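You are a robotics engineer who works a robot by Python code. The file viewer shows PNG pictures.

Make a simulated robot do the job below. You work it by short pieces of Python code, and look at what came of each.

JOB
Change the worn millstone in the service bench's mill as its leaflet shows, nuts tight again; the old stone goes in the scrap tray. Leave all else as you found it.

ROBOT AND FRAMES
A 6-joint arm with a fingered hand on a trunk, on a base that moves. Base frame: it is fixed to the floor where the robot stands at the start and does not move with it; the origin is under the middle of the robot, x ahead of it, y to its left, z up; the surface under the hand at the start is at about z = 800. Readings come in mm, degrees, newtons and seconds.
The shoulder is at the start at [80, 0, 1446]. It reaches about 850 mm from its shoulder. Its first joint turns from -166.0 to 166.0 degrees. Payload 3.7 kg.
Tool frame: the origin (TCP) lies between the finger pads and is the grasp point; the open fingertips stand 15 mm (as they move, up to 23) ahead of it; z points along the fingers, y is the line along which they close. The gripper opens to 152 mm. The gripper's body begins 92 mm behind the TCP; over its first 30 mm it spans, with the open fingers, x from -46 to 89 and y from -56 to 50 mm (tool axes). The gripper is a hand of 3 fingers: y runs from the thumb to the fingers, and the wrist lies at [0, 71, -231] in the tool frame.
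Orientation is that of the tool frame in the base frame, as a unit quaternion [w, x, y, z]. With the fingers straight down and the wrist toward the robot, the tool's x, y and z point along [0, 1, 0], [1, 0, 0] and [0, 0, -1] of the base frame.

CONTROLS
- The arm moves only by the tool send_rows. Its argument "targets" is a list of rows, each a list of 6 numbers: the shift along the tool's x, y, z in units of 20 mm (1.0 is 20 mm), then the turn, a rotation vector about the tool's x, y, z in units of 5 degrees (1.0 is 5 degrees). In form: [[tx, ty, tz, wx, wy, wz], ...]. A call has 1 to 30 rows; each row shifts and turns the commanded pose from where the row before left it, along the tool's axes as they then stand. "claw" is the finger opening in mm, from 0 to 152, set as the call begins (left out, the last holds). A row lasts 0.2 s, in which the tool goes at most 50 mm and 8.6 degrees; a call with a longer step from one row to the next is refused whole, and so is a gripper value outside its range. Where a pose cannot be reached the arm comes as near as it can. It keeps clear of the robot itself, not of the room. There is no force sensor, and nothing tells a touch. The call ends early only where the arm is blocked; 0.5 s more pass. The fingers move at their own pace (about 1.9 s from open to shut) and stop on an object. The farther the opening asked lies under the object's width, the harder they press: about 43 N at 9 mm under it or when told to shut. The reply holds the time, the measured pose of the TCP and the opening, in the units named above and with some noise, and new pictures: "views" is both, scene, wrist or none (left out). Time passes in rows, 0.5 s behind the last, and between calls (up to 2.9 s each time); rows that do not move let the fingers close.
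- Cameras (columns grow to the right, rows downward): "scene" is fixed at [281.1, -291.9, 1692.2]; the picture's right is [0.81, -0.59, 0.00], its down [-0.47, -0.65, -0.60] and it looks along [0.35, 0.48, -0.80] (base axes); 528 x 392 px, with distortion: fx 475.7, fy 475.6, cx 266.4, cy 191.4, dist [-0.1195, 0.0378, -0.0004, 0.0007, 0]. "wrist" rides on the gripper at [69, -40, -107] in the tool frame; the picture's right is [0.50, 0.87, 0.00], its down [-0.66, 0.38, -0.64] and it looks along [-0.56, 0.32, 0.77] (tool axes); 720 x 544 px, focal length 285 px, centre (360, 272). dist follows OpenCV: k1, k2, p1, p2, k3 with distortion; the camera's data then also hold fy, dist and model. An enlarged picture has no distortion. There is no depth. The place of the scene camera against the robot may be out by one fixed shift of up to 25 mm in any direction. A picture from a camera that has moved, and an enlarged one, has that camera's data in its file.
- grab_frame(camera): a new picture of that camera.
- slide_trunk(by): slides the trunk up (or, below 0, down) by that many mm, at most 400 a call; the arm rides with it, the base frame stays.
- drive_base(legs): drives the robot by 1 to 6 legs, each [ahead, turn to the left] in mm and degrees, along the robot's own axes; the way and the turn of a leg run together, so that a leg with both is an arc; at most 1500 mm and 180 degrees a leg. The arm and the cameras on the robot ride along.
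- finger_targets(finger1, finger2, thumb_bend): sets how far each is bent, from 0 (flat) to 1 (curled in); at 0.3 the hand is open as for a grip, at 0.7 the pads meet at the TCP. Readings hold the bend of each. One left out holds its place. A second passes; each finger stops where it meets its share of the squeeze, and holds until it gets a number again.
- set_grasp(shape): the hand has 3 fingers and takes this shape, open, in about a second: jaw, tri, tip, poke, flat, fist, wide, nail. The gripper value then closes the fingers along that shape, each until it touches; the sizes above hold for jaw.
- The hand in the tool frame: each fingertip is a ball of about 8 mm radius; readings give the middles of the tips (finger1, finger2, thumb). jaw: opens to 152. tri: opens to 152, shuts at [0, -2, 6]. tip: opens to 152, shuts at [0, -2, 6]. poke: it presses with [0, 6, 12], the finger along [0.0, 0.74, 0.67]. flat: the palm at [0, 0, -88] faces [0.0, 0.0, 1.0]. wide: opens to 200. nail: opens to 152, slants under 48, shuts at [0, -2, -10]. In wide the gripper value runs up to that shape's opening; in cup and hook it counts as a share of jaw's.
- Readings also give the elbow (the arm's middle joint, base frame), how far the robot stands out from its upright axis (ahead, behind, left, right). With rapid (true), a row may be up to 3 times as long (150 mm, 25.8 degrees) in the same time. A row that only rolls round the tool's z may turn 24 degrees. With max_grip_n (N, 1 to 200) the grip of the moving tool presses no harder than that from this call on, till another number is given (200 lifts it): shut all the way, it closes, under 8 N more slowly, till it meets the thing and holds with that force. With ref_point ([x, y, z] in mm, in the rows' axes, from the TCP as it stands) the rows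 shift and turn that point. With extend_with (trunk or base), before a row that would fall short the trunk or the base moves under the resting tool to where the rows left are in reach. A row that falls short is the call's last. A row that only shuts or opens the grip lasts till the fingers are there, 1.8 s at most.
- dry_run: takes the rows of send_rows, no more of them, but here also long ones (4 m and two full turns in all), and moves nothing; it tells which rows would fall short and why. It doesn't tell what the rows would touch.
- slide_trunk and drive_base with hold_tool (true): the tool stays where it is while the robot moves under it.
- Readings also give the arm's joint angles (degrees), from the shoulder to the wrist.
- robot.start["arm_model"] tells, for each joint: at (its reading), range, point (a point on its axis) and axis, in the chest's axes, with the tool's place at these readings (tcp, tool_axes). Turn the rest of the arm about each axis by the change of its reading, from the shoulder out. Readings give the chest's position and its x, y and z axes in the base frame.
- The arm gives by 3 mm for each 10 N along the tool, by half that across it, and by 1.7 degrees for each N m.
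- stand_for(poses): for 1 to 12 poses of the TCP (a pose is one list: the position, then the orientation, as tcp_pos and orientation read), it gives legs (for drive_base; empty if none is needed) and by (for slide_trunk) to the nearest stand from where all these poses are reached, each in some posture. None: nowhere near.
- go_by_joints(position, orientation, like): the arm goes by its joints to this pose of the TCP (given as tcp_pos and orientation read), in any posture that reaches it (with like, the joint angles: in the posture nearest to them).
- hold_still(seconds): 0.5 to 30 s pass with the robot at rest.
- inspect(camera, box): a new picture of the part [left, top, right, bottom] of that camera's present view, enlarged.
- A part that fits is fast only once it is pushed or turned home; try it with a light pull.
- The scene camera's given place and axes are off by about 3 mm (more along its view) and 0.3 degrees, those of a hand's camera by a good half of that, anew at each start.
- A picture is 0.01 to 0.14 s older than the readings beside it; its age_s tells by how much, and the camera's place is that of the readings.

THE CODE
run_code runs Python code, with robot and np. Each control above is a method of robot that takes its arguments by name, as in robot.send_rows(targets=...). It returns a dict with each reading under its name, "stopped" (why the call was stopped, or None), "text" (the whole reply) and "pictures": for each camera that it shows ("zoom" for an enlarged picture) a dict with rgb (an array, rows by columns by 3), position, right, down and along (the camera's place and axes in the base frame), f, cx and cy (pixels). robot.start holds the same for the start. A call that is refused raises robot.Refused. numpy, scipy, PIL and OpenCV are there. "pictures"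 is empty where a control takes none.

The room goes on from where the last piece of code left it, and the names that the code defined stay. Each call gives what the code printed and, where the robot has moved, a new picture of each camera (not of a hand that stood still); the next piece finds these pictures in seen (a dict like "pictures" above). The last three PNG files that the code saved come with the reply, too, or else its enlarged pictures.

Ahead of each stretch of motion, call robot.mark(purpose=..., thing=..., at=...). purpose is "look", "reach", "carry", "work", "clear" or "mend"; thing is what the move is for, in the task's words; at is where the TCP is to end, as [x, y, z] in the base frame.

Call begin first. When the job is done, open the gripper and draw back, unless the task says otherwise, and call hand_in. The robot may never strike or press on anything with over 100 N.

Request:
begin()

```text
The code runs in /workdir/runs/start0.
time: 0.0
tcp_pos: [532.7, -77.7, 923.4]
orientation: [0.0, 0.708, 0.707, 0.0]
width: 152.0
shape: jaw
bend: [0.3, 0.3, 0.3]
fingertips: [[73.3, 42.0, 5.9], [-72.8, 41.7, 6.2], [0.2, -84.5, 6.7]]
joint angles: [8.5, 49.8, 0.0, 25.8, -6.0, -115.2, -9.1]
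elbow: [356.7, -44.6, 1252.7]
trunk travel left (down, up): [-807.0, 33.0]
robot x, y, heading: [2.6, 4.7, 0.1]
stands out: [657.0, 268.0, 304.0, 304.0]
chest position: [-0.8, -0.6, 1446.8]
chest axes: [[1.0, 0.0, 0.0], [0.0, 1.0, 0.0], [0.0, 0.0, 1.0]]
at 0 s; pictures: scene, wrist
```

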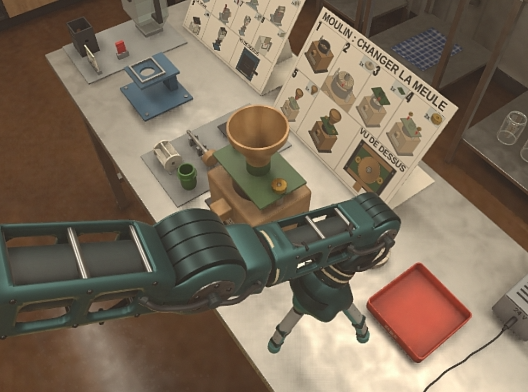

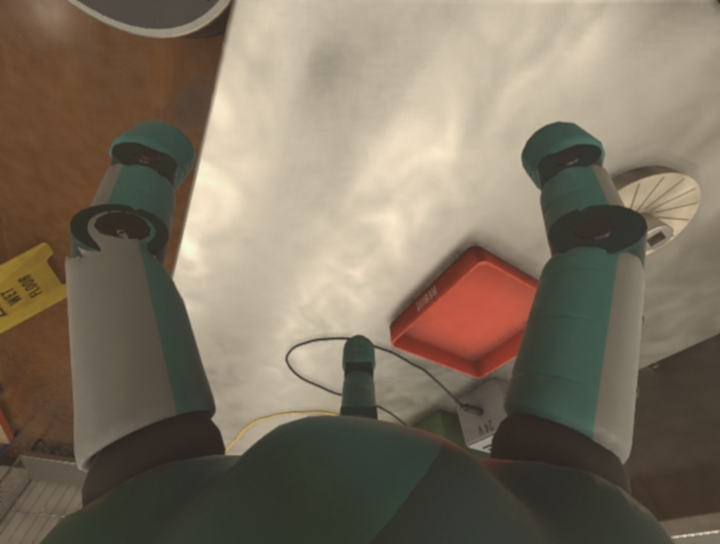

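```python
from PIL import Image
print(robot.start.keys())
print(robot.start['arm_model'])
def sv(p,name): Image.fromarray(p['rgb']).save(name)
r=robot.inspect(camera='scene',box=[270,0,460,215]); sv(r['pictures']['zoom'],'a.png'); print(r['pictures']['zoom']['rgb'].shape)
r=robot.inspect(camera='scene',box=[130,90,330,240]); sv(r['pictures']['zoom'],'b.png')
r=robot.inspect(camera='scene',box=[50,0,310,130]); sv(r['pictures']['zoom'],'c.png')
print({k:v for k,v in r['pictures']['zoom'].items() if k!='rgb'})
print(r['text'])
```

```text
dict_keys(['stopped', 'text', 'time', 'tcp_pos', 'orientation', 'width', 'shape', 'bend', 'fingertips', 'joint angles', 'elbow', 'trunk travel left (down, up)', 'robot x, y, heading', 'stands out', 'chest position', 'chest axes', 'pictures', 'arm_model'])
{'at': [8.47, 49.77, 0.0, 25.83, -6.0, -115.17, -9.07], 'range': [[-164.0, 164.0], [-66.0, 124.0], [0.0, 0.0], [2.0, 147.0], [-164.0, 164.0], [-115.0, 55.0], [-172.0, 172.0]], 'point': [[79.9, 0.0, 98.3], [79.9, 0.0, 0.1], [157.3, -11.5, -66.1], [360.1, -41.7, -193.6], [431.7, -52.3, -248.4], [602.1, -77.7, -292.7], [557.2, -77.7, -346.3]], 'axis': [[0.0, 0.0, -1.0], [-0.1472, -0.9891, 0.0], [0.0, 0.0, 0.0], [-0.1472, -0.9891, 0.0], [0.958, -0.1426, -0.2487], [-0.1207, -0.9875, 0.1013], [-0.6427, 0.0, -0.7661]], 'slides': [False, False, False, False, False, False, False], 'tcp': [531.5, -77.7, -523.2], 'tool_axes': [[0.0, 1.0, 0.0], [1.0, 0.0, 0.0001], [0.0001, 0.0, -1.0]]}
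(393, 528, 3)
{'position': array([ 281.1, -291.9, 1692.2]), 'right': array([ 0.8068, -0.5908,  0.    ]), 'down': array([-0.4729, -0.6458, -0.5995]), 'along': array([ 0.3542,  0.4836, -0.8004]), 'f': 928.6, 'cx': 441.2, 'cy': 415.6, 'age_s': 0.11}
1.95 times; it has an f, cx and cy of its own
at 0 s; pictures: a.png, b.png, c.png
```

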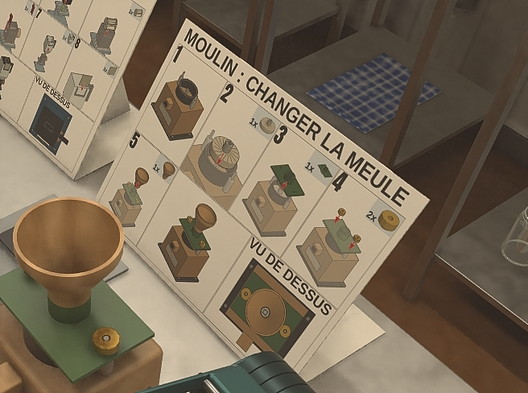

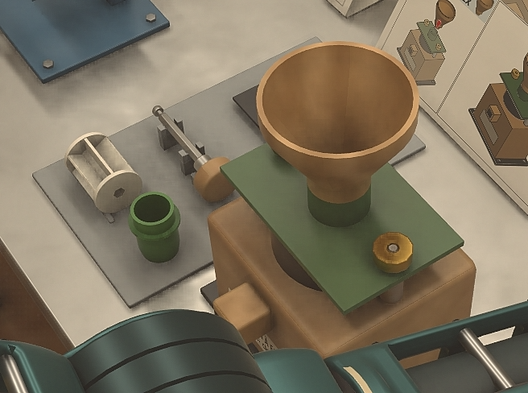

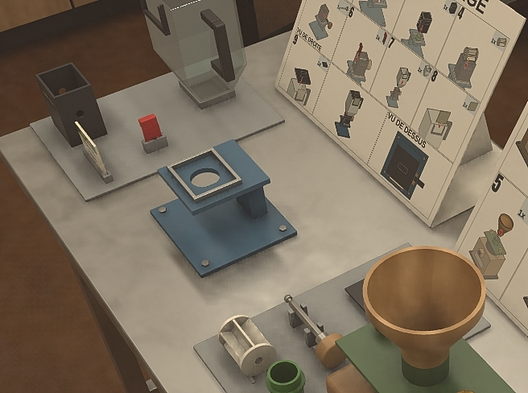

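```python
def zoom(cam,box,name=None,scale=2):
    r=robot.inspect(camera=cam,box=box); p=r['pictures']['zoom']
    if name:
        im=Image.fromarray(p['rgb']); im=im.resize((int(im.width*scale),int(im.height*scale)),Image.LANCZOS); im.save(name)
    return p
zoom('scene',[298,30,378,110],'a.png')
zoom('scene',[345,75,433,155],'b.png')
zoom('scene',[272,68,360,160],'c.png')
```

```text
at 0 s; pictures: a.png, b.png, c.png
```

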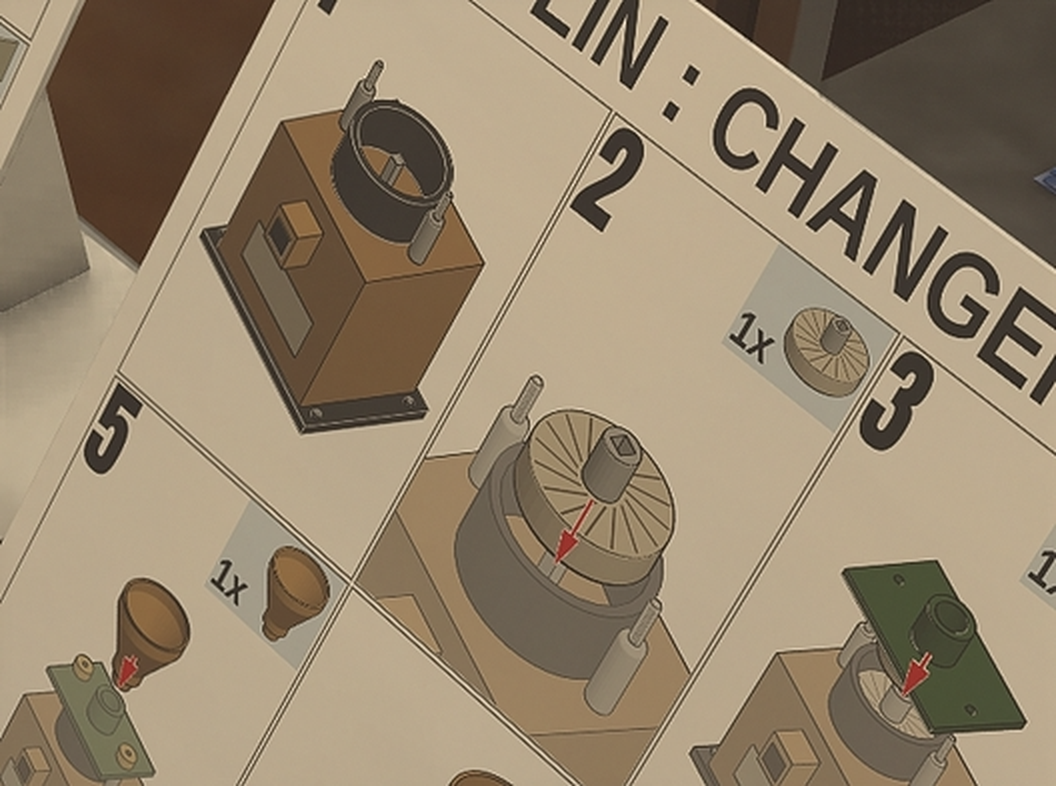

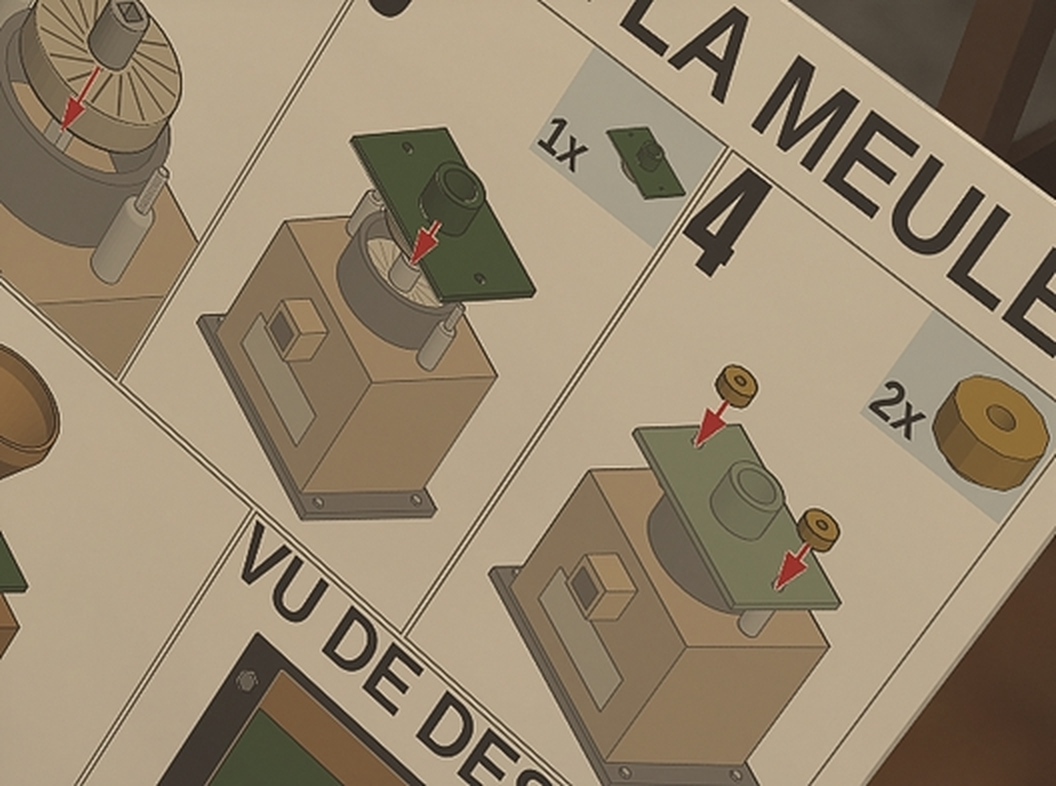

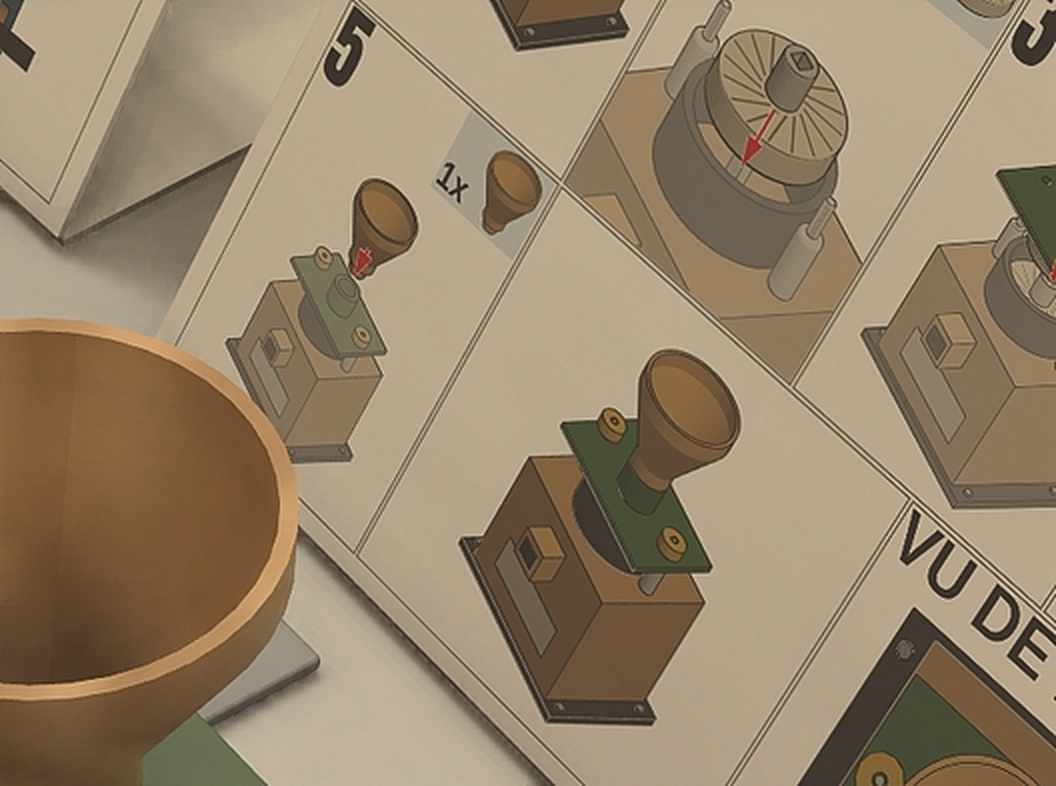

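```python
zoom('scene',[330,135,418,205],'a.png')
zoom('scene',[200,140,310,230],'b.png')
zoom('wrist',[590,140,720,280],'c.png')
```

```text
at 0 s; pictures: a.png, b.png, c.png
```

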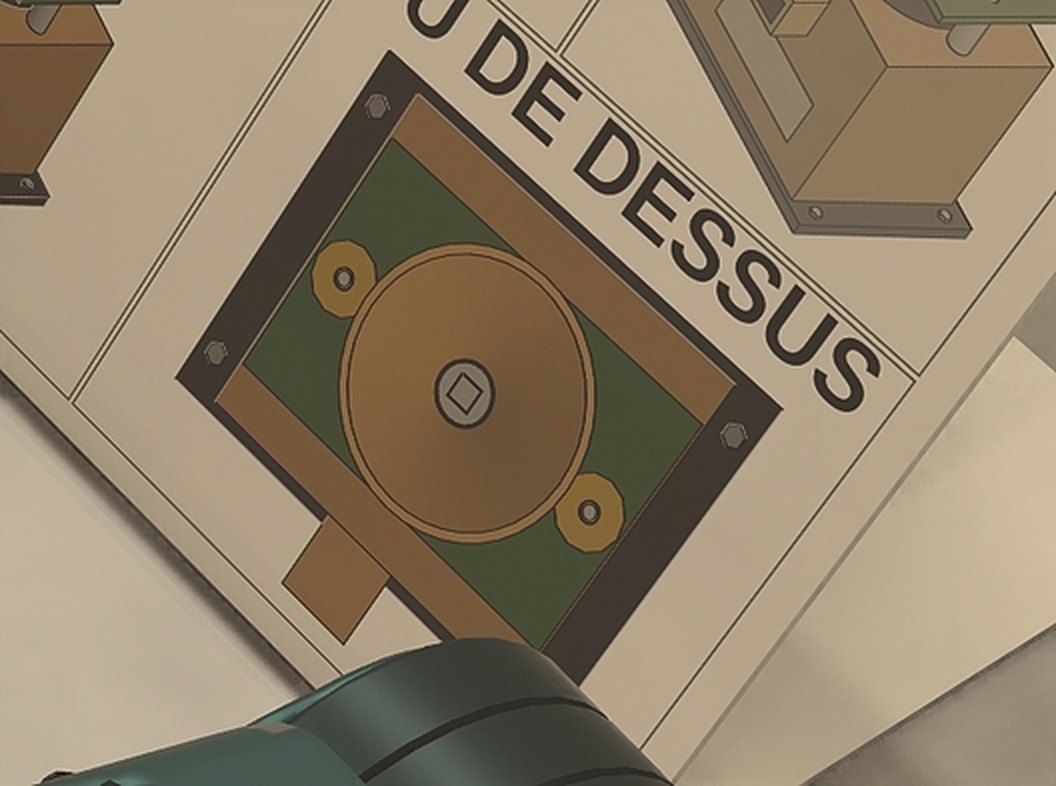

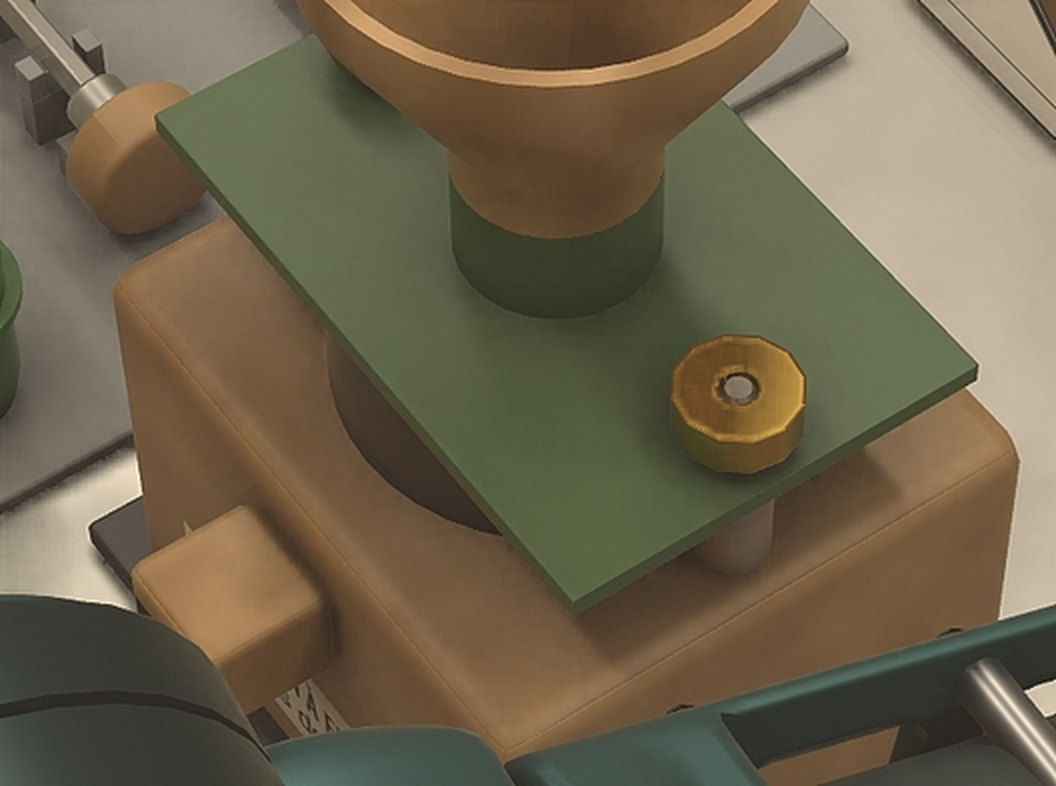

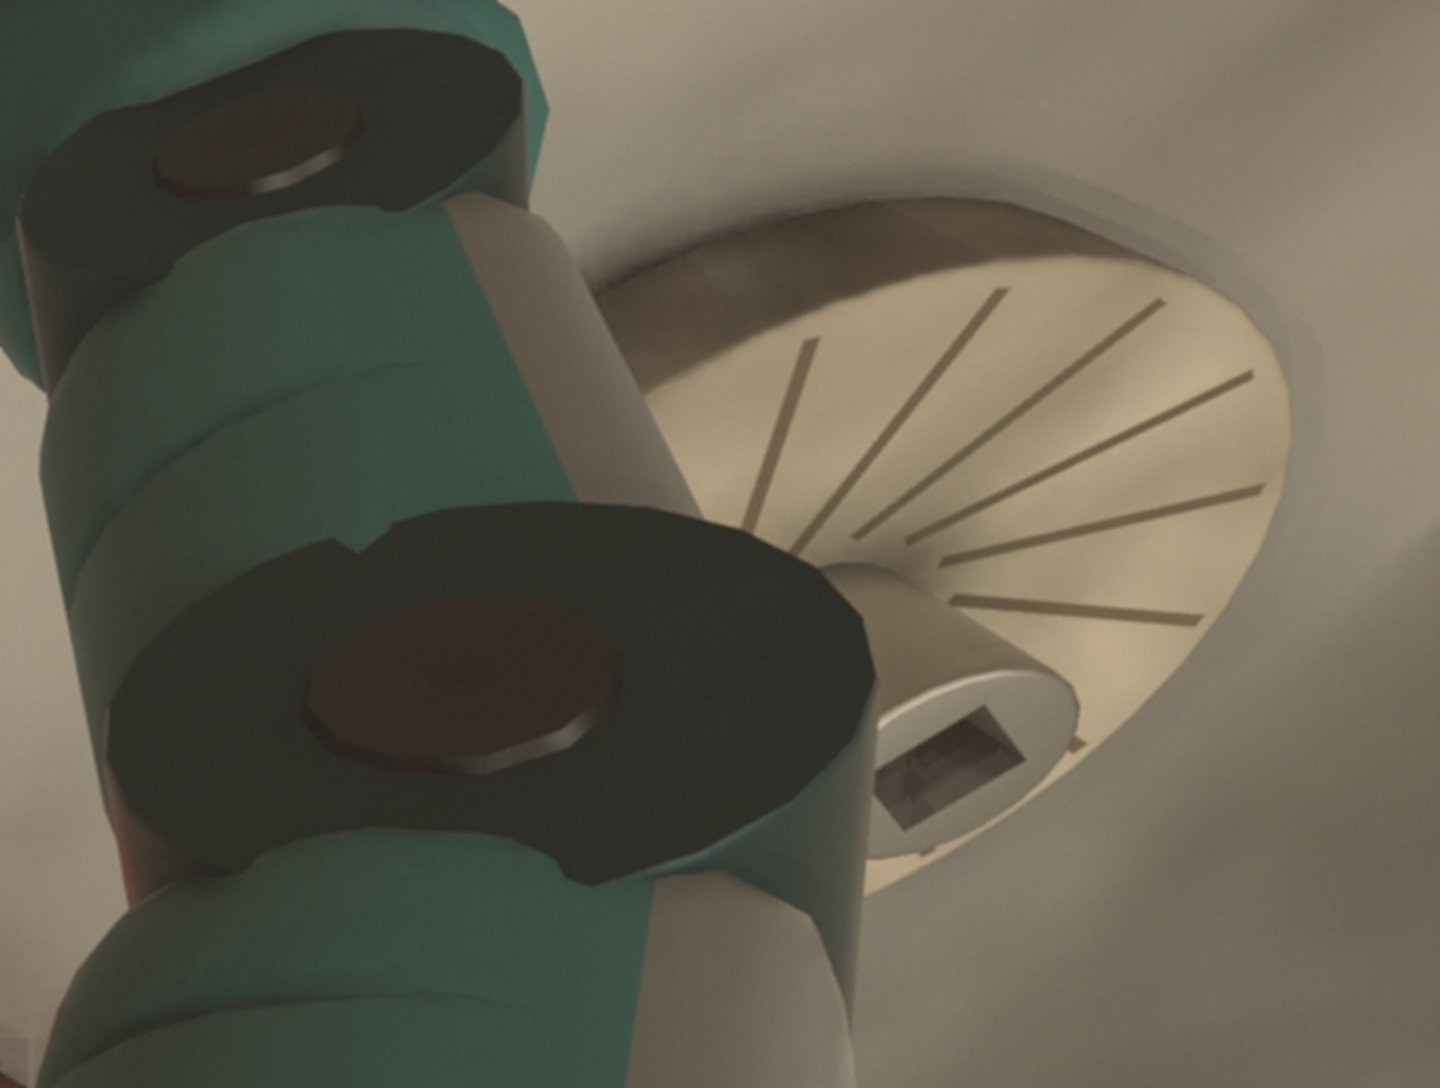

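```python
import cv2
from scipy.spatial.transform import Rotation as Rot
from scipy.optimize import least_squares
np.set_printoptions(precision=2,suppress=True,linewidth=160)
S0=robot.start['pictures']['scene']; W0=robot.start['pictures']['wrist']
print({k:v for k,v in S0.items() if k!='rgb'}); print({k:v for k,v in W0.items() if k!='rgb'})
def ray(p,u,v):
    f=p['f']; fy=p.get('fy',f)
    if p.get('dist') is not None:
        K=np.array([[f,0,p['cx']],[0,fy,p['cy']],[0,0,1.]])
        x,y=cv2.undistortPoints(np.array([[[u,v]]],float),K,np.array(p['dist'],float))[0,0]
    else: x,y=(u-p['cx'])/f,(v-p['cy'])/fy
    d=np.array(p['right'])*x+np.array(p['down'])*y+np.array(p['along'])
    return np.array(p['position'],float),d/np.linalg.norm(d)
def onz(p,u,v,z):
    o,d=ray(p,u,v); return o+d*(z-o[2])/d[2]
def proj(p,P):
    P=np.atleast_2d(np.array(P,float))-np.array(p['position'])
    c=np.stack([P@np.array(p['right']),P@np.array(p['down']),P@np.array(p['along'])],1)
    f=p['f']; fy=p.get('fy',f)
    K=np.array([[f,0,p['cx']],[0,fy,p['cy']],[0,0,1.]])
    d=np.array(p['dist'],float) if p.get('dist') is not None else np.zeros(5)
    return cv2.projectPoints(c,np.zeros(3),np.zeros(3),K,d)[0][:,0]
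def q2R(q): return Rot.from_quat([q[1],q[2],q[3],q[0]]).as_matrix()
def R2q(R):
    q=Rot.from_matrix(R).as_quat(); return [q[3],q[0],q[1],q[2]]
st=robot.start
R=q2R(st['orientation']); T=np.array(st['tcp_pos'])
tips=[T+R@np.array(t) for t in st['fingertips']]
print(tips, proj(S0,tips))
for n,(u,v) in dict(tray1=(420,263),tray2=(472,314),tray3=(418,361),tray4=(367,302),edge1=(270,391),edge2=(46,55),matc=(179,206),matc2=(140,157),leaf=(434,177),leaf2=(274,107)).items():
    print(n,onz(S0,u,v,800))
print('stone',onz(W0,650,210,820), 'hub',onz(W0,657,237,845))
zs=zoom('scene',[255,300,385,370],'a.png')
zoom('scene',[200,85,320,175],'b.png')
zoom('scene',[355,190,528,392],'c.png')
```

```text
{'position': array([ 281.1, -291.9, 1692.2]), 'right': array([ 0.81, -0.59,  0.  ]), 'down': array([-0.47, -0.65, -0.6 ]), 'along': array([ 0.35,  0.48, -0.8 ]), 'f': 475.7, 'cx': 266.4, 'cy': 191.4, 'fy': 475.6, 'dist': array([-0.12,  0.04, -0.  ,  0.  ,  0.  ]), 'model': 'radial', 'age_s': 0.11}
{'position': array([ 491.5,   -8. , 1028.4]), 'right': array([0.87, 0.5 , 0.  ]), 'down': array([ 0.38, -0.66,  0.64]), 'along': array([ 0.32, -0.56, -0.77]), 'f': 284.9, 'cx': 360.0, 'cy': 272.0, 'age_s': 0.117}
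[array([574.8 ,  -4.46, 917.5 ]), array([ 574.3 , -150.56,  917.2 ]), array([448.2 , -77.38, 916.7 ])] [[303.27 268.19]
 [356.99 330.2 ]
 [271.28 339.73]]
tray1 [ 827.44 -100.51  800.  ]
tray2 [ 827.38 -246.11  800.  ]
tray3 [ 670.24 -244.95  800.  ]
tray4 [674.84 -97.37 800.  ]
edge1 [ 414.04 -121.29  800.  ]
edge2 [ 434.8 1083.   800. ]
matc [488.87 332.09 800.  ]
matc2 [484.23 520.8  800.  ]
leaf [1030.65   41.58  800.  ]
leaf2 [861.64 465.91 800.  ]
stone [749.37  14.01 820.  ] hub [747.33   1.79 845.  ]
at 0 s; pictures: a.png, b.png, c.png
```

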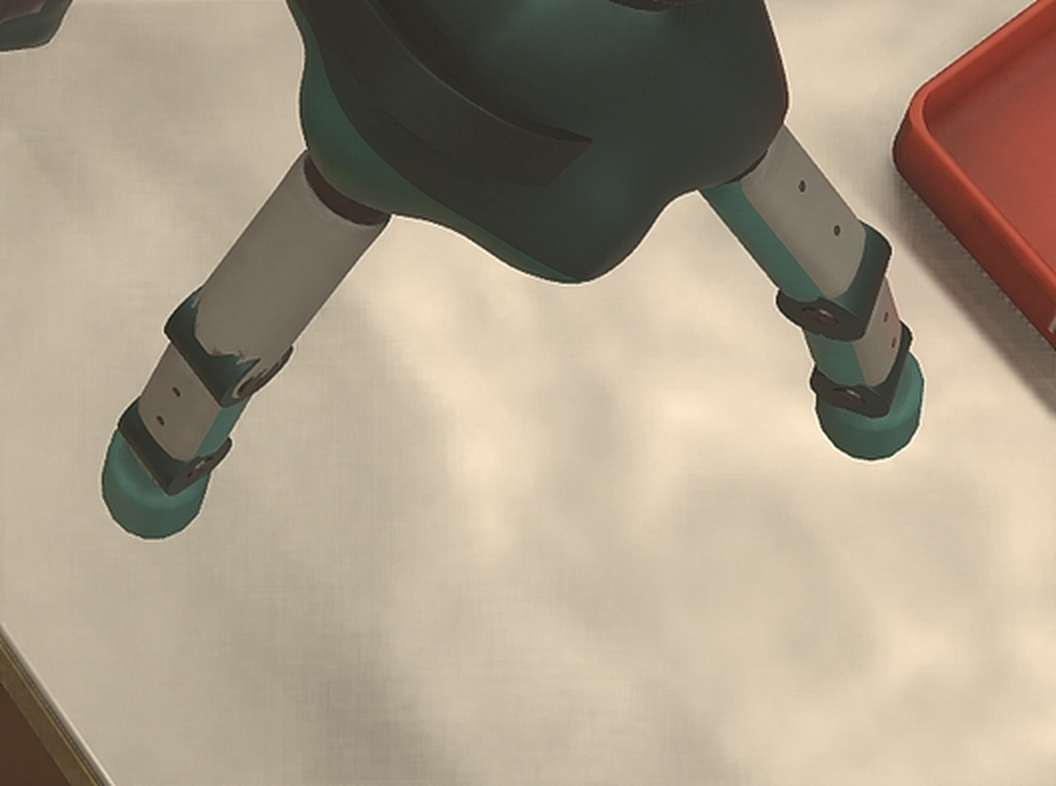

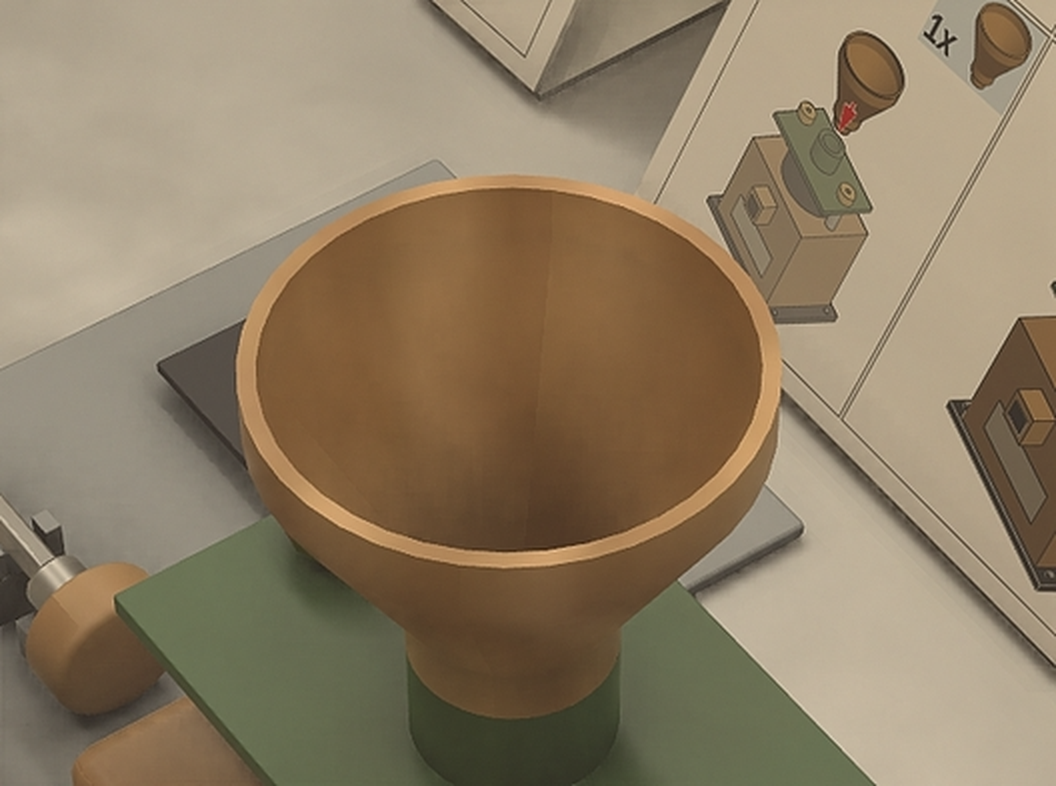

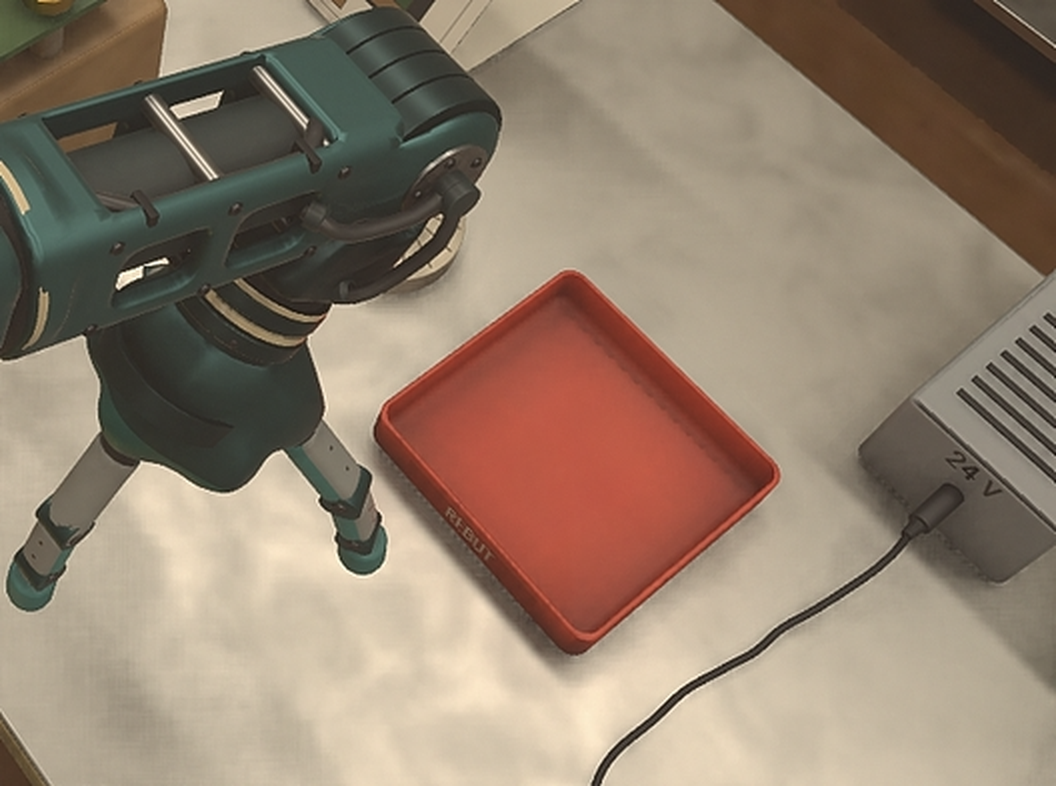

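```python
np.set_printoptions(precision=3,suppress=True,linewidth=160)
print(S0['right'],S0['down'],S0['along'],S0['dist'],W0['right'],W0['down'],W0['along'])
print(zs['f'],zs['cx'],zs['cy'])
for t,(u,v) in [(tips[2],(155,485)),(tips[1],(870,408))]:
    o,d=ray(zs,u/2,v/2); s=(t-o)@d; print('offset',t-(o+s*d),s, 53/2/zs['f']*s)
zb=zoom('scene',[200,140,310,230])
pc=onz(zb,90/2,527/2,805); print('plate corner',pc)
for z in [900,920,940,960]:
    print(z,[onz(zb,u/2,v/2,z)[:2] for u,v in [(115,285),(1018,445),(505,755)]])
for z in [960,980,1000]:
    print(z,[onz(zb,u/2,v/2,z)[:2] for u,v in [(156,118),(575,600),(977,366)]])
zh=zoom('scene',[200,85,320,175])
for z in [1040,1060,1080,1100]:
    print(z,[onz(zh,u/2,v/2,z)[:2] for u,v in [(237,372),(782,372),(510,175),(510,567)]])
AM=robot.start['arm_model']
def fk(q):
    Rm=np.eye(3); t=np.zeros(3); pts=[]
    for i in range(7):
        a=np.array(AM['axis'][i]); p=np.array(AM['point'][i])
        pts.append(Rm@p+t)
        if np.linalg.norm(a)<.5: continue
        Ri=Rot.from_rotvec(a/np.linalg.norm(a)*np.radians(q[i]-AM['at'][i])).as_matrix()
        t=t+Rm@(p-Ri@p); Rm=Rm@Ri
    return Rm@np.array(AM['tcp'])+t, Rm@np.array(AM['tool_axes']).T, np.array(pts)
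print(fk(st['joint angles']))
```

```text
[ 0.807 -0.591  0.   ] [-0.473 -0.646 -0.6  ] [ 0.354  0.484 -0.8  ] [-0.119  0.038 -0.     0.001  0.   ] [0.866 0.5   0.   ] [ 0.383 -0.663  0.644] [ 0.322 -0.557 -0.765]
1888.3 45.9 -384.0
offset [ 2.719 12.204  3.742] 821.6879170930326 11.53139321239494
offset [-0.631 14.765  2.166] 840.4425824192192 11.794592190917392
plate corner [543.795 307.123 805.   ]
900 [array([559.446, 302.021]), array([707.678, 132.348]), array([557.947, 133.109])]
920 [array([552.419, 287.027]), array([696.909, 121.637]), array([550.958, 122.379])]
940 [array([545.391, 272.033]), array([686.139, 110.927]), array([543.968, 111.649])]
960 [array([538.364, 257.039]), array([675.37 , 100.216]), array([536.979, 100.919])]
960 [array([572.994, 294.362]), array([571.9  , 124.292]), array([682.056, 122.8  ])]
980 [array([565.02 , 278.348]), array([563.956, 112.924]), array([671.104, 111.473])]
1000 [array([557.047, 262.335]), array([556.013, 101.556]), array([660.151, 100.145])]
1040 [array([598.344, 270.686]), array([695.254, 199.722]), array([683.479, 286.252]), array([613.435, 188.41 ])]
1060 [array([588.616, 253.434]), array([682.554, 184.646]), array([671.14 , 268.523]), array([603.244, 173.681])]
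1080 [array([578.887, 236.183]), array([669.853, 169.57 ]), array([658.801, 250.794]), array([593.053, 158.952])]
1100 [array([569.159, 218.931]), array([657.153, 154.494]), array([646.462, 233.065]), array([582.861, 144.223])]
(array([ 531.44 ,  -77.884, -523.015]), array([[ 0.,  1., -0.],
       [ 1., -0.,  0.],
       [ 0., -0., -1.]]), array([[  79.9  ,    0.   ,   98.3  ],
       [  79.9  ,    0.   ,    0.1  ],
       [ 157.328,  -11.546,  -66.059],
       [ 360.178,  -41.862, -193.452],
       [ 431.773,  -52.499, -248.252],
       [ 602.16 ,  -77.988, -292.552],
       [ 557.232,  -77.959, -346.128]]))
at 0 s; pictures: 014_zoom.png, 015_zoom.png
```

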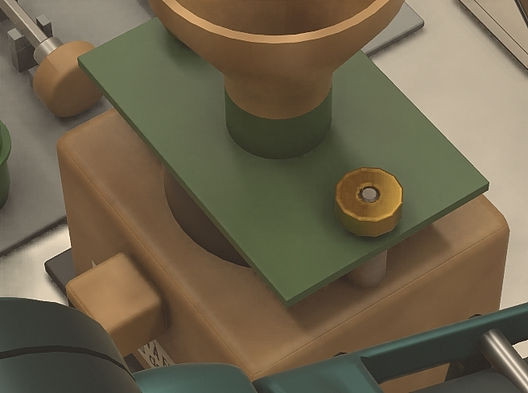

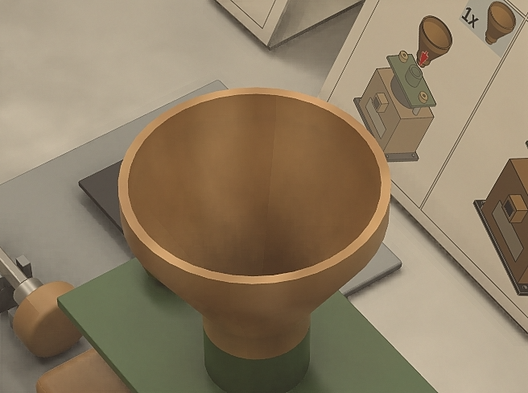

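```python
def Rdown(yaw):
    # yaw 0 = start orientation; positive = counter-clockwise seen from above
    return Rot.from_euler('z',yaw,degrees=True).as_matrix()@np.array([[0,1,0],[1,0,0],[0,0,-1.]])
def yaw_of(R): return np.degrees(np.arctan2(R[1,1],R[0,1]))
IDX=[0,1,3,4,5,6]; LO=np.array([AM['range'][i][0] for i in IDX]); HI=np.array([AM['range'][i][1] for i in IDX])
def ik(P,Rt,q0,chest=(-0.8,-0.6,1446.8),lim=False):
    def f(x):
        q=np.zeros(7); q[IDX]=x; p,Rm,_=fk(q)
        return np.r_[p+np.array(chest)-P, 200*Rot.from_matrix(Rm@Rt.T).as_rotvec()]
    s=least_squares(f,np.array(q0,float)[IDX],method='lm')
    q=np.zeros(7); q[IDX]=s.x
    return q,np.linalg.norm(s.fun),bool(np.all(s.x>=LO-.3)&np.all(s.x<=HI+.3))
q0=np.array(st['joint angles'])
for P in [(624,153,980),(624,279,980),(624,216,1070)]:
  for sgn in (1,-1):
    q=q0.copy(); print(P,sgn)
    for yaw in range(0,361,30):
        for yy in (yaw-20,yaw-10,yaw):
            if yy>=0: q,e,ok=ik(np.array(P),Rdown(sgn*yy),q)
        print(sgn*yaw,q.round(0),round(e,1),ok)
```

```text
(624, 153, 980) 1
0 [ -14.   63.    0.   14.    9. -106.   14.] 45.0 True
30 [ -17.   63.    0.   14.   -9. -106.  -13.] 45.2 True
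60 [ -20.   63.    0.   14.  -25. -100.  -39.] 35.7 True
90 [-22.  62.   0.  14. -36. -89. -62.] 18.2 True
120 [-23.  54.   0.  29. -40. -80. -91.] 0.0 True
150 [ -21.   42.    0.   54.  -32.  -71. -125.] 0.0 True
180 [ -18.   37.    0.   63.  -13.  -63. -160.] 0.0 True
210 [ -14.   37.    0.   64.   12.  -62. -198.] 0.0 False
240 [ -10.   42.    0.   55.   31.  -71. -233.] 0.0 False
270 [  -9.   53.    0.   32.   40.  -80. -267.] 0.0 False
300 [  -9.   62.    0.   14.   37.  -88. -297.] 17.1 False
330 [ -11.   63.    0.   14.   26.  -99. -320.] 35.0 False
360 [ -14.   63.    0.   14.    9. -106. -346.] 45.0 False
(624, 153, 980) -1
0 [ -14.   63.    0.   14.    9. -106.   14.] 45.0 True
-30 [-11.  63.   0.  14.  26. -99.  40.] 35.0 True
-60 [ -9.  62.   0.  14.  37. -88.  63.] 17.1 True
-90 [ -9.  69.   0.  -5.  44. -65.  79.] 0.0 False
-120 [-10.  77.   0. -28.  57. -36.  86.] 0.0 False
-150 [-14.  80.   0. -37.  65. -11. 103.] 0.0 False
-180 [-18.  80.   0. -36. -65. -13. 259.] 0.0 False
-210 [-21.  77.   0. -27. -57. -37. 274.] 0.0 False
-240 [-23.  68.   0.  -2. -44. -67. 281.] 0.0 False
-270 [-22.  62.   0.  14. -36. -89. 298.] 18.2 False
-300 [ -20.   63.    0.   14.  -25. -100.  321.] 35.7 False
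-330 [ -17.   63.    0.   14.   -9. -106.  347.] 45.2 False
-360 [ -14.   63.    0.   14.    9. -106.  374.] 45.0 False
(624, 279, 980) 1
0 [-25.  64.   0.  14.  16. -99.  24.] 70.6 True
30 [ -27.   64.    0.   14.   -2. -101.   -3.] 74.7 True
60 [-30.  64.   0.  14. -19. -98. -28.] 68.8 True
90 [-32.  63.   0.  14. -33. -88. -53.] 54.0 True
120 [-33.  62.   0.  14. -41. -75. -75.] 33.4 True
150 [ -33.   61.    0.   14.  -41.  -59. -100.] 11.5 True
180 [ -31.   53.    0.   32.  -25.  -52. -140.] 0.0 True
210 [ -27.   49.    0.   40.    3.  -49. -184.] 0.0 False
240 [ -23.   55.    0.   28.   29.  -52. -229.] 0.0 False
270 [ -21.   62.    0.   14.   42.  -62. -265.] 15.5 False
300 [ -21.   62.    0.   14.   40.  -77. -289.] 37.5 False
330 [ -22.   63.    0.   14.   31.  -90. -312.] 57.3 False
360 [ -25.   64.    0.   14.   16.  -99. -336.] 70.6 False
(624, 279, 980) -1
0 [-25.  64.   0.  14.  16. -99.  24.] 70.6 True
-30 [-22.  63.   0.  14.  31. -90.  48.] 57.3 True
-60 [-21.  62.   0.  14.  40. -77.  71.] 37.5 True
-90 [-21.  62.   0.  14.  42. -62.  95.] 15.5 True
-120 [-23.  55.   0.  28.  29. -52. 131.] 0.0 True
-150 [-27.  49.   0.  40.   3. -49. 176.] 0.0 False
-180 [-31.  53.   0.  32. -25. -52. 220.] 0.0 False
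-210 [-33.  61.   0.  14. -41. -59. 260.] 11.5 False
-240 [-33.  62.   0.  14. -41. -75. 285.] 33.4 False
-270 [-32.  63.   0.  14. -33. -88. 307.] 54.0 False
-300 [-30.  64.   0.  14. -19. -98. 332.] 68.8 False
-330 [ -27.   64.    0.   14.   -2. -101.  357.] 74.7 False
-360 [-25.  64.   0.  14.  16. -99. 384.] 70.6 False
(624, 216, 1070) 1
0 [ -19.   71.    0.   14.   14. -114.   22.] 39.4 True
30 [ -23.   72.    0.   14.   -5. -116.   -8.] 41.7 False
60 [ -26.   71.    0.   14.  -23. -110.  -37.] 33.6 True
90 [-28.  71.   0.  14. -35. -99. -63.] 16.6 True
120 [-29.  61.   0.  33. -40. -93. -94.] 0.0 True
150 [ -28.   50.    0.   57.  -33.  -84. -126.] 0.0 True
180 [ -25.   45.    0.   68.  -16.  -76. -157.] 0.0 True
210 [ -21.   44.    0.   70.    6.  -74. -189.] 0.0 False
240 [ -17.   47.    0.   63.   26.  -80. -220.] 0.0 False
270 [ -15.   55.    0.   46.   38.  -90. -251.] 0.0 False
300 [ -15.   70.    0.   14.   38.  -93. -286.] 7.1 False
330 [ -17.   71.    0.   14.   29. -106. -311.] 27.0 False
360 [ -19.   71.    0.   14.   14. -114. -338.] 39.4 False
(624, 216, 1070) -1
0 [ -19.   71.    0.   14.   14. -114.   22.] 39.4 True
-30 [ -17.   71.    0.   14.   29. -106.   49.] 27.0 True
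-60 [-15.  70.   0.  14.  38. -93.  74.] 7.1 True
-90 [-15.  84.   0. -19.  45. -61.  84.] 0.0 False
-120 [-17.  90.   0. -36.  52. -34.  98.] 0.0 False
-150 [-21.  92.   0. -43.  31. -12. 142.] 0.0 False
-180 [-25.  92.   0. -41. -50. -21. 247.] 0.0 False
-210 [-28.  88.   0. -30. -49. -46. 269.] 0.0 False
-240 [-29.  78.   0.  -6. -42. -76. 280.] 0.0 False
-270 [-28.  71.   0.  14. -35. -99. 297.] 16.6 False
-300 [ -26.   71.    0.   14.  -23. -110.  323.] 33.6 False
-330 [ -23.   72.    0.   14.   -5. -116.  352.] 41.7 False
-360 [ -19.   71.    0.   14.   14. -114.  382.] 39.4 False
at 0 s; pictures: none, as the robot has not moved
```

```python
zw=zoom('wrist',[0,0,300,220],'a.png',1.3)
zoom('scene',[40,60,200,230],'b.png')
zoom('scene',[120,280,300,392],'c.png')
for z in (0,150,300,400):
    print(z,[onz(W0,u,v,z)[:2].round() for u,v in [(90,0),(130,30),(170,37),(205,28),(229,5)]])
print([onz(W0,u,v,800).round() for u,v in [(232,5),(205,130),(175,270)]])
print([onz(W0,u,v,0).round() for u,v in [(45,243),(65,295),(0,330)]])
print(robot.stand_for(poses=[[624,279,980]+R2q(Rdown(y)) for y in (-90,0,30,90,180)]+[[624,153,980]+R2q(Rdown(y)) for y in (-90,0,90,180)]+[[740,-150,850]+R2q(Rdown(170))])['text'])
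```

```text
0 [array([-153., -305.]), array([ -59., -320.]), array([  38., -281.]), array([ 119., -212.]), array([ 165., -133.])]
150 [array([ -59., -261.]), array([  21., -274.]), array([ 104., -241.]), array([ 173., -183.]), array([ 212., -115.])]
300 [array([  35., -218.]), array([ 102., -229.]), array([ 170., -201.]), array([ 228., -153.]), array([260., -96.])]
400 [array([  98., -189.]), array([ 155., -199.]), array([ 215., -175.]), array([ 264., -133.]), array([292., -84.])]
[array([420., -35., 800.]), array([ 420., -113.,  800.]), array([ 419., -268.,  800.])]
[array([ -344., -1298.,     0.]), array([ -293., -1635.,     0.]), array([ -635., -2154.,     0.])]
legs: None
by: None
at 0 s; pictures: scene, wrist, a.png, b.png, c.png
```

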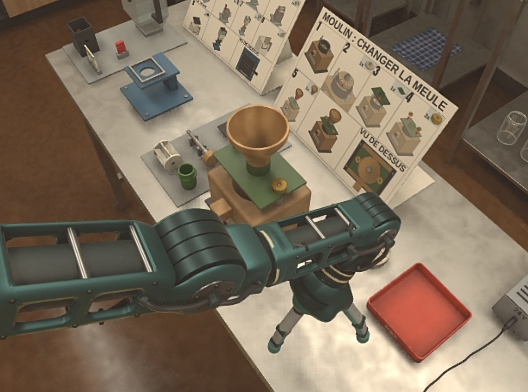

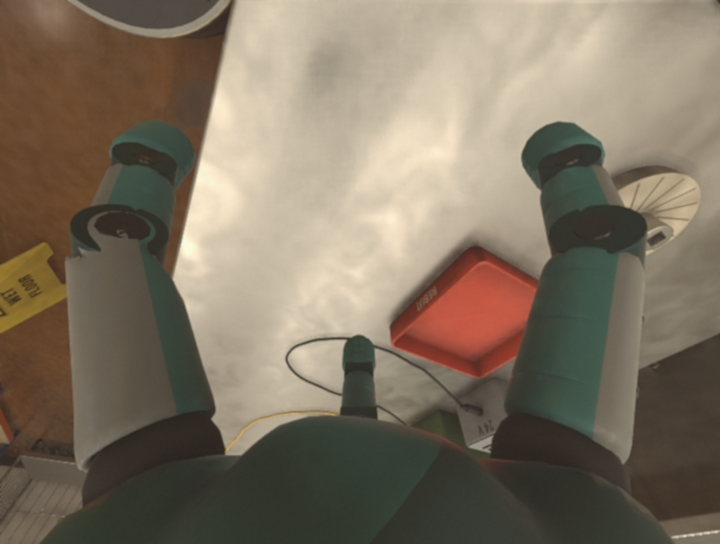

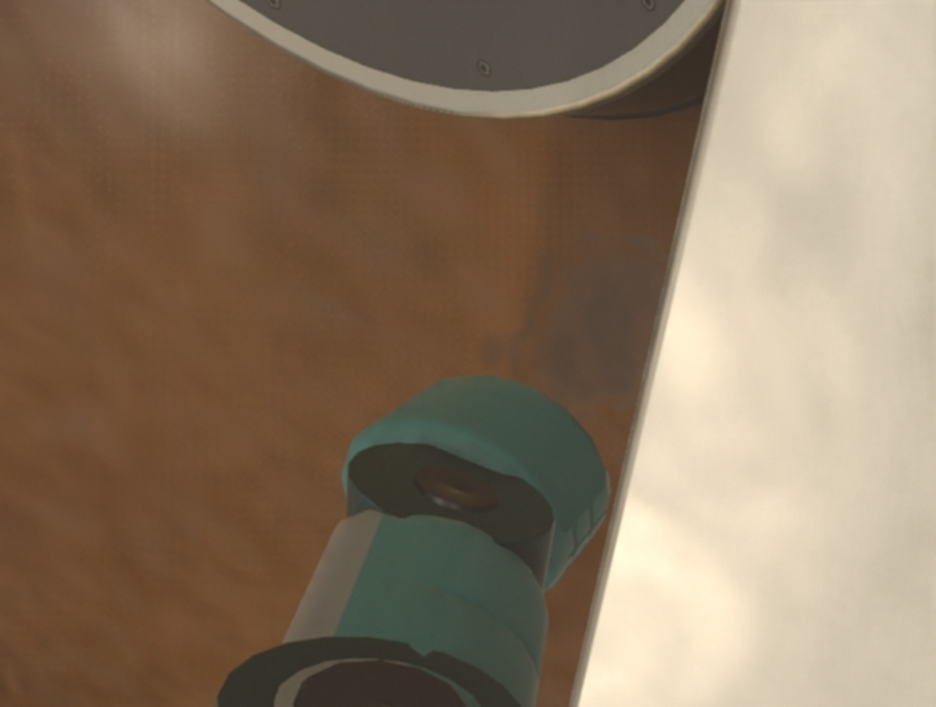

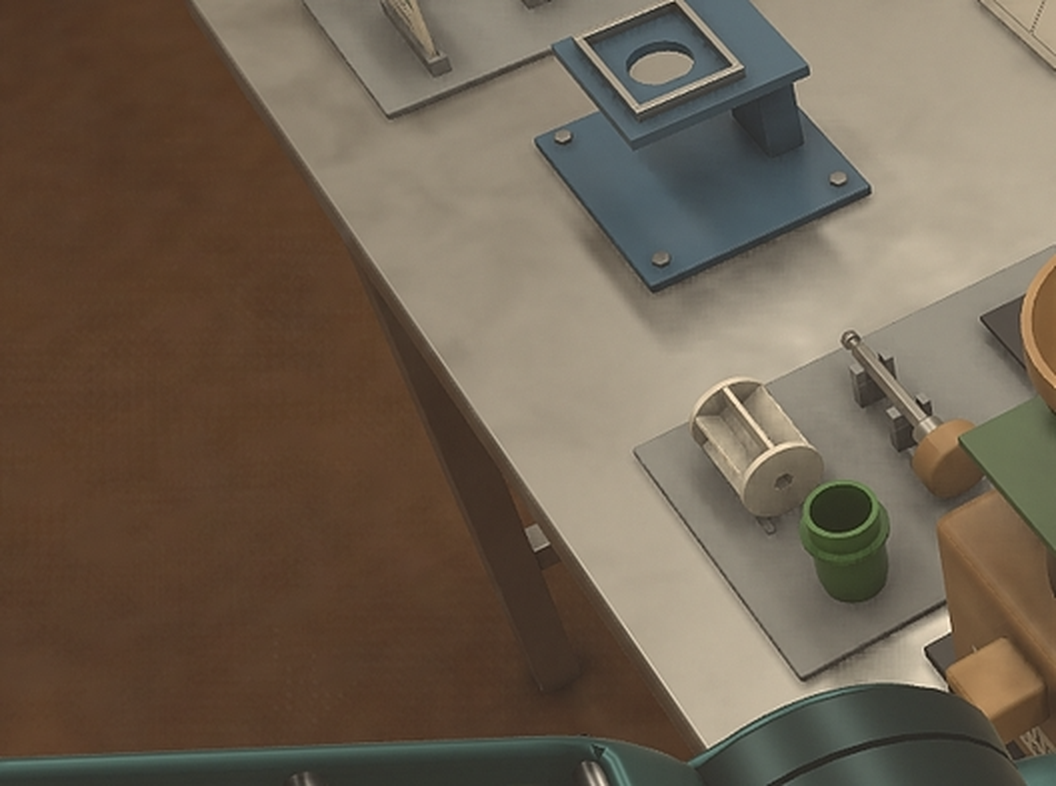

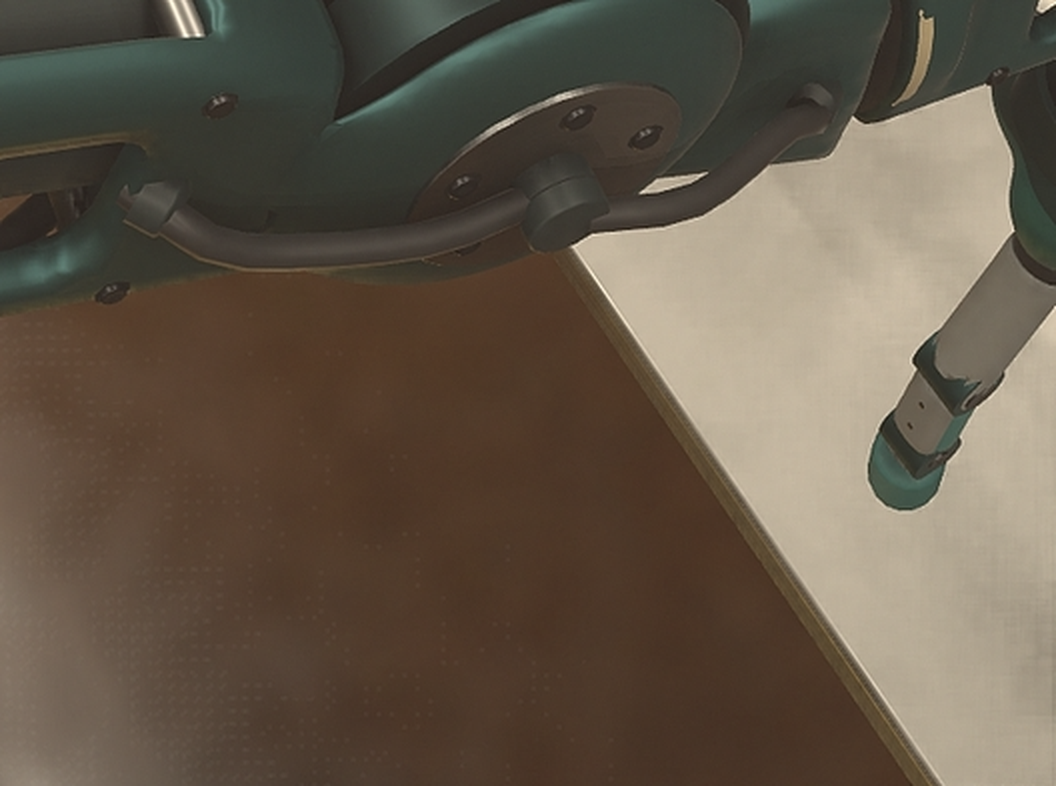

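```python
def rng(P,chest,minel=28):
    q=np.array([-10,30,0,80,0,-70,-165.]); ok=[]
    for yaw in range(200,-181,-10):
        q2,e,o=ik(np.array(P,float),Rdown(yaw),q,chest)
        if e<.5 and q2[3]>15: q=q2
        else: q=q2.copy(); q[3]=30
        ok.append('#' if (e<.5 and o and q2[3]>minel) else ('l' if e<.5 else '.'))
    return ''.join(ok)
print(' '*26+''.join(str(abs(y)//10%10) for y in range(200,-181,-10)))
for ch in [(120,0,1447),(120,0,1387),(120,100,1447),(120,100,1480),(120,100,1400),(120,160,1447),(120,160,1480)]:
    print(ch)
    for P in [(624,153,980),(624,279,980),(624,216,1070),(750,10,845),(735,-150,845),(520,0,810)]:
        print('%25s'%str(P),rng(P,ch))
```

```text
098765432109876543210123456789012345678
(120, 0, 1447)
          (624, 153, 980) l##########lllllllllllllll##########lll
          (624, 279, 980) ############l.........#############llll
         (624, 216, 1070) l#######lllllllllllllllllll########llll
           (750, 10, 845) .ll..................................ll
         (735, -150, 845) .......................................
            (520, 0, 810) lll################lll################l
(120, 0, 1387)
          (624, 153, 980) l########lllllllllllllllllll########lll
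          (624, 279, 980) #########llllllllllllllll#########lllll
         (624, 216, 1070) l######llllllllllllllllllllll######llll
           (750, 10, 845) lll#####l.......................l#####l
         (735, -150, 845) lllll####l........................l####
            (520, 0, 810) lll###########lllllllllllll###########l
(120, 100, 1447)
          (624, 153, 980) ll##########llllllllllllllll#########ll
          (624, 279, 980) l##########lllllllllllllll##########lll
         (624, 216, 1070) ll#######llllllllllllllllllll#######lll
           (750, 10, 845) .......................................
         (735, -150, 845) .......................................
            (520, 0, 810) lllll##################################
(120, 100, 1480)
          (624, 153, 980) ll###########llllllllllllll##########ll
          (624, 279, 980) l###########llllllllllll############lll
         (624, 216, 1070) ll#######lllllllllllllllllll########lll
           (750, 10, 845) .......................................
         (735, -150, 845) .......................................
            (520, 0, 810) lllll##################################
(120, 100, 1400)
          (624, 153, 980) lll#######lllllllllllllllllll########ll
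          (624, 279, 980) l########llllllllllllllllll########llll
         (624, 216, 1070) ll#####llllllllllllllllllllllll#####lll
           (750, 10, 845) llll####...........................####
         (735, -150, 845) .......................................
            (520, 0, 810) lllll############lllllllllll###########
(120, 160, 1447)
          (624, 153, 980) lll#########lllllllllllllllll#########l
          (624, 279, 980) ll#########llllllllllllllll#########lll
         (624, 216, 1070) lll######lllllllllllllllllllll#######ll
           (750, 10, 845) .......................................
         (735, -150, 845) .......................................
            (520, 0, 810) llllll#################################
(120, 160, 1480)
          (624, 153, 980) lll##########lllllllllllllll##########l
          (624, 279, 980) ll##########llllllllllllll##########lll
         (624, 216, 1070) lll#######llllllllllllllllllll#######ll
           (750, 10, 845) .......................................
         (735, -150, 845) .......................................
            (520, 0, 810) llllll#############l......ll###########
at 0 s; pictures: none, as the robot has not moved
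```

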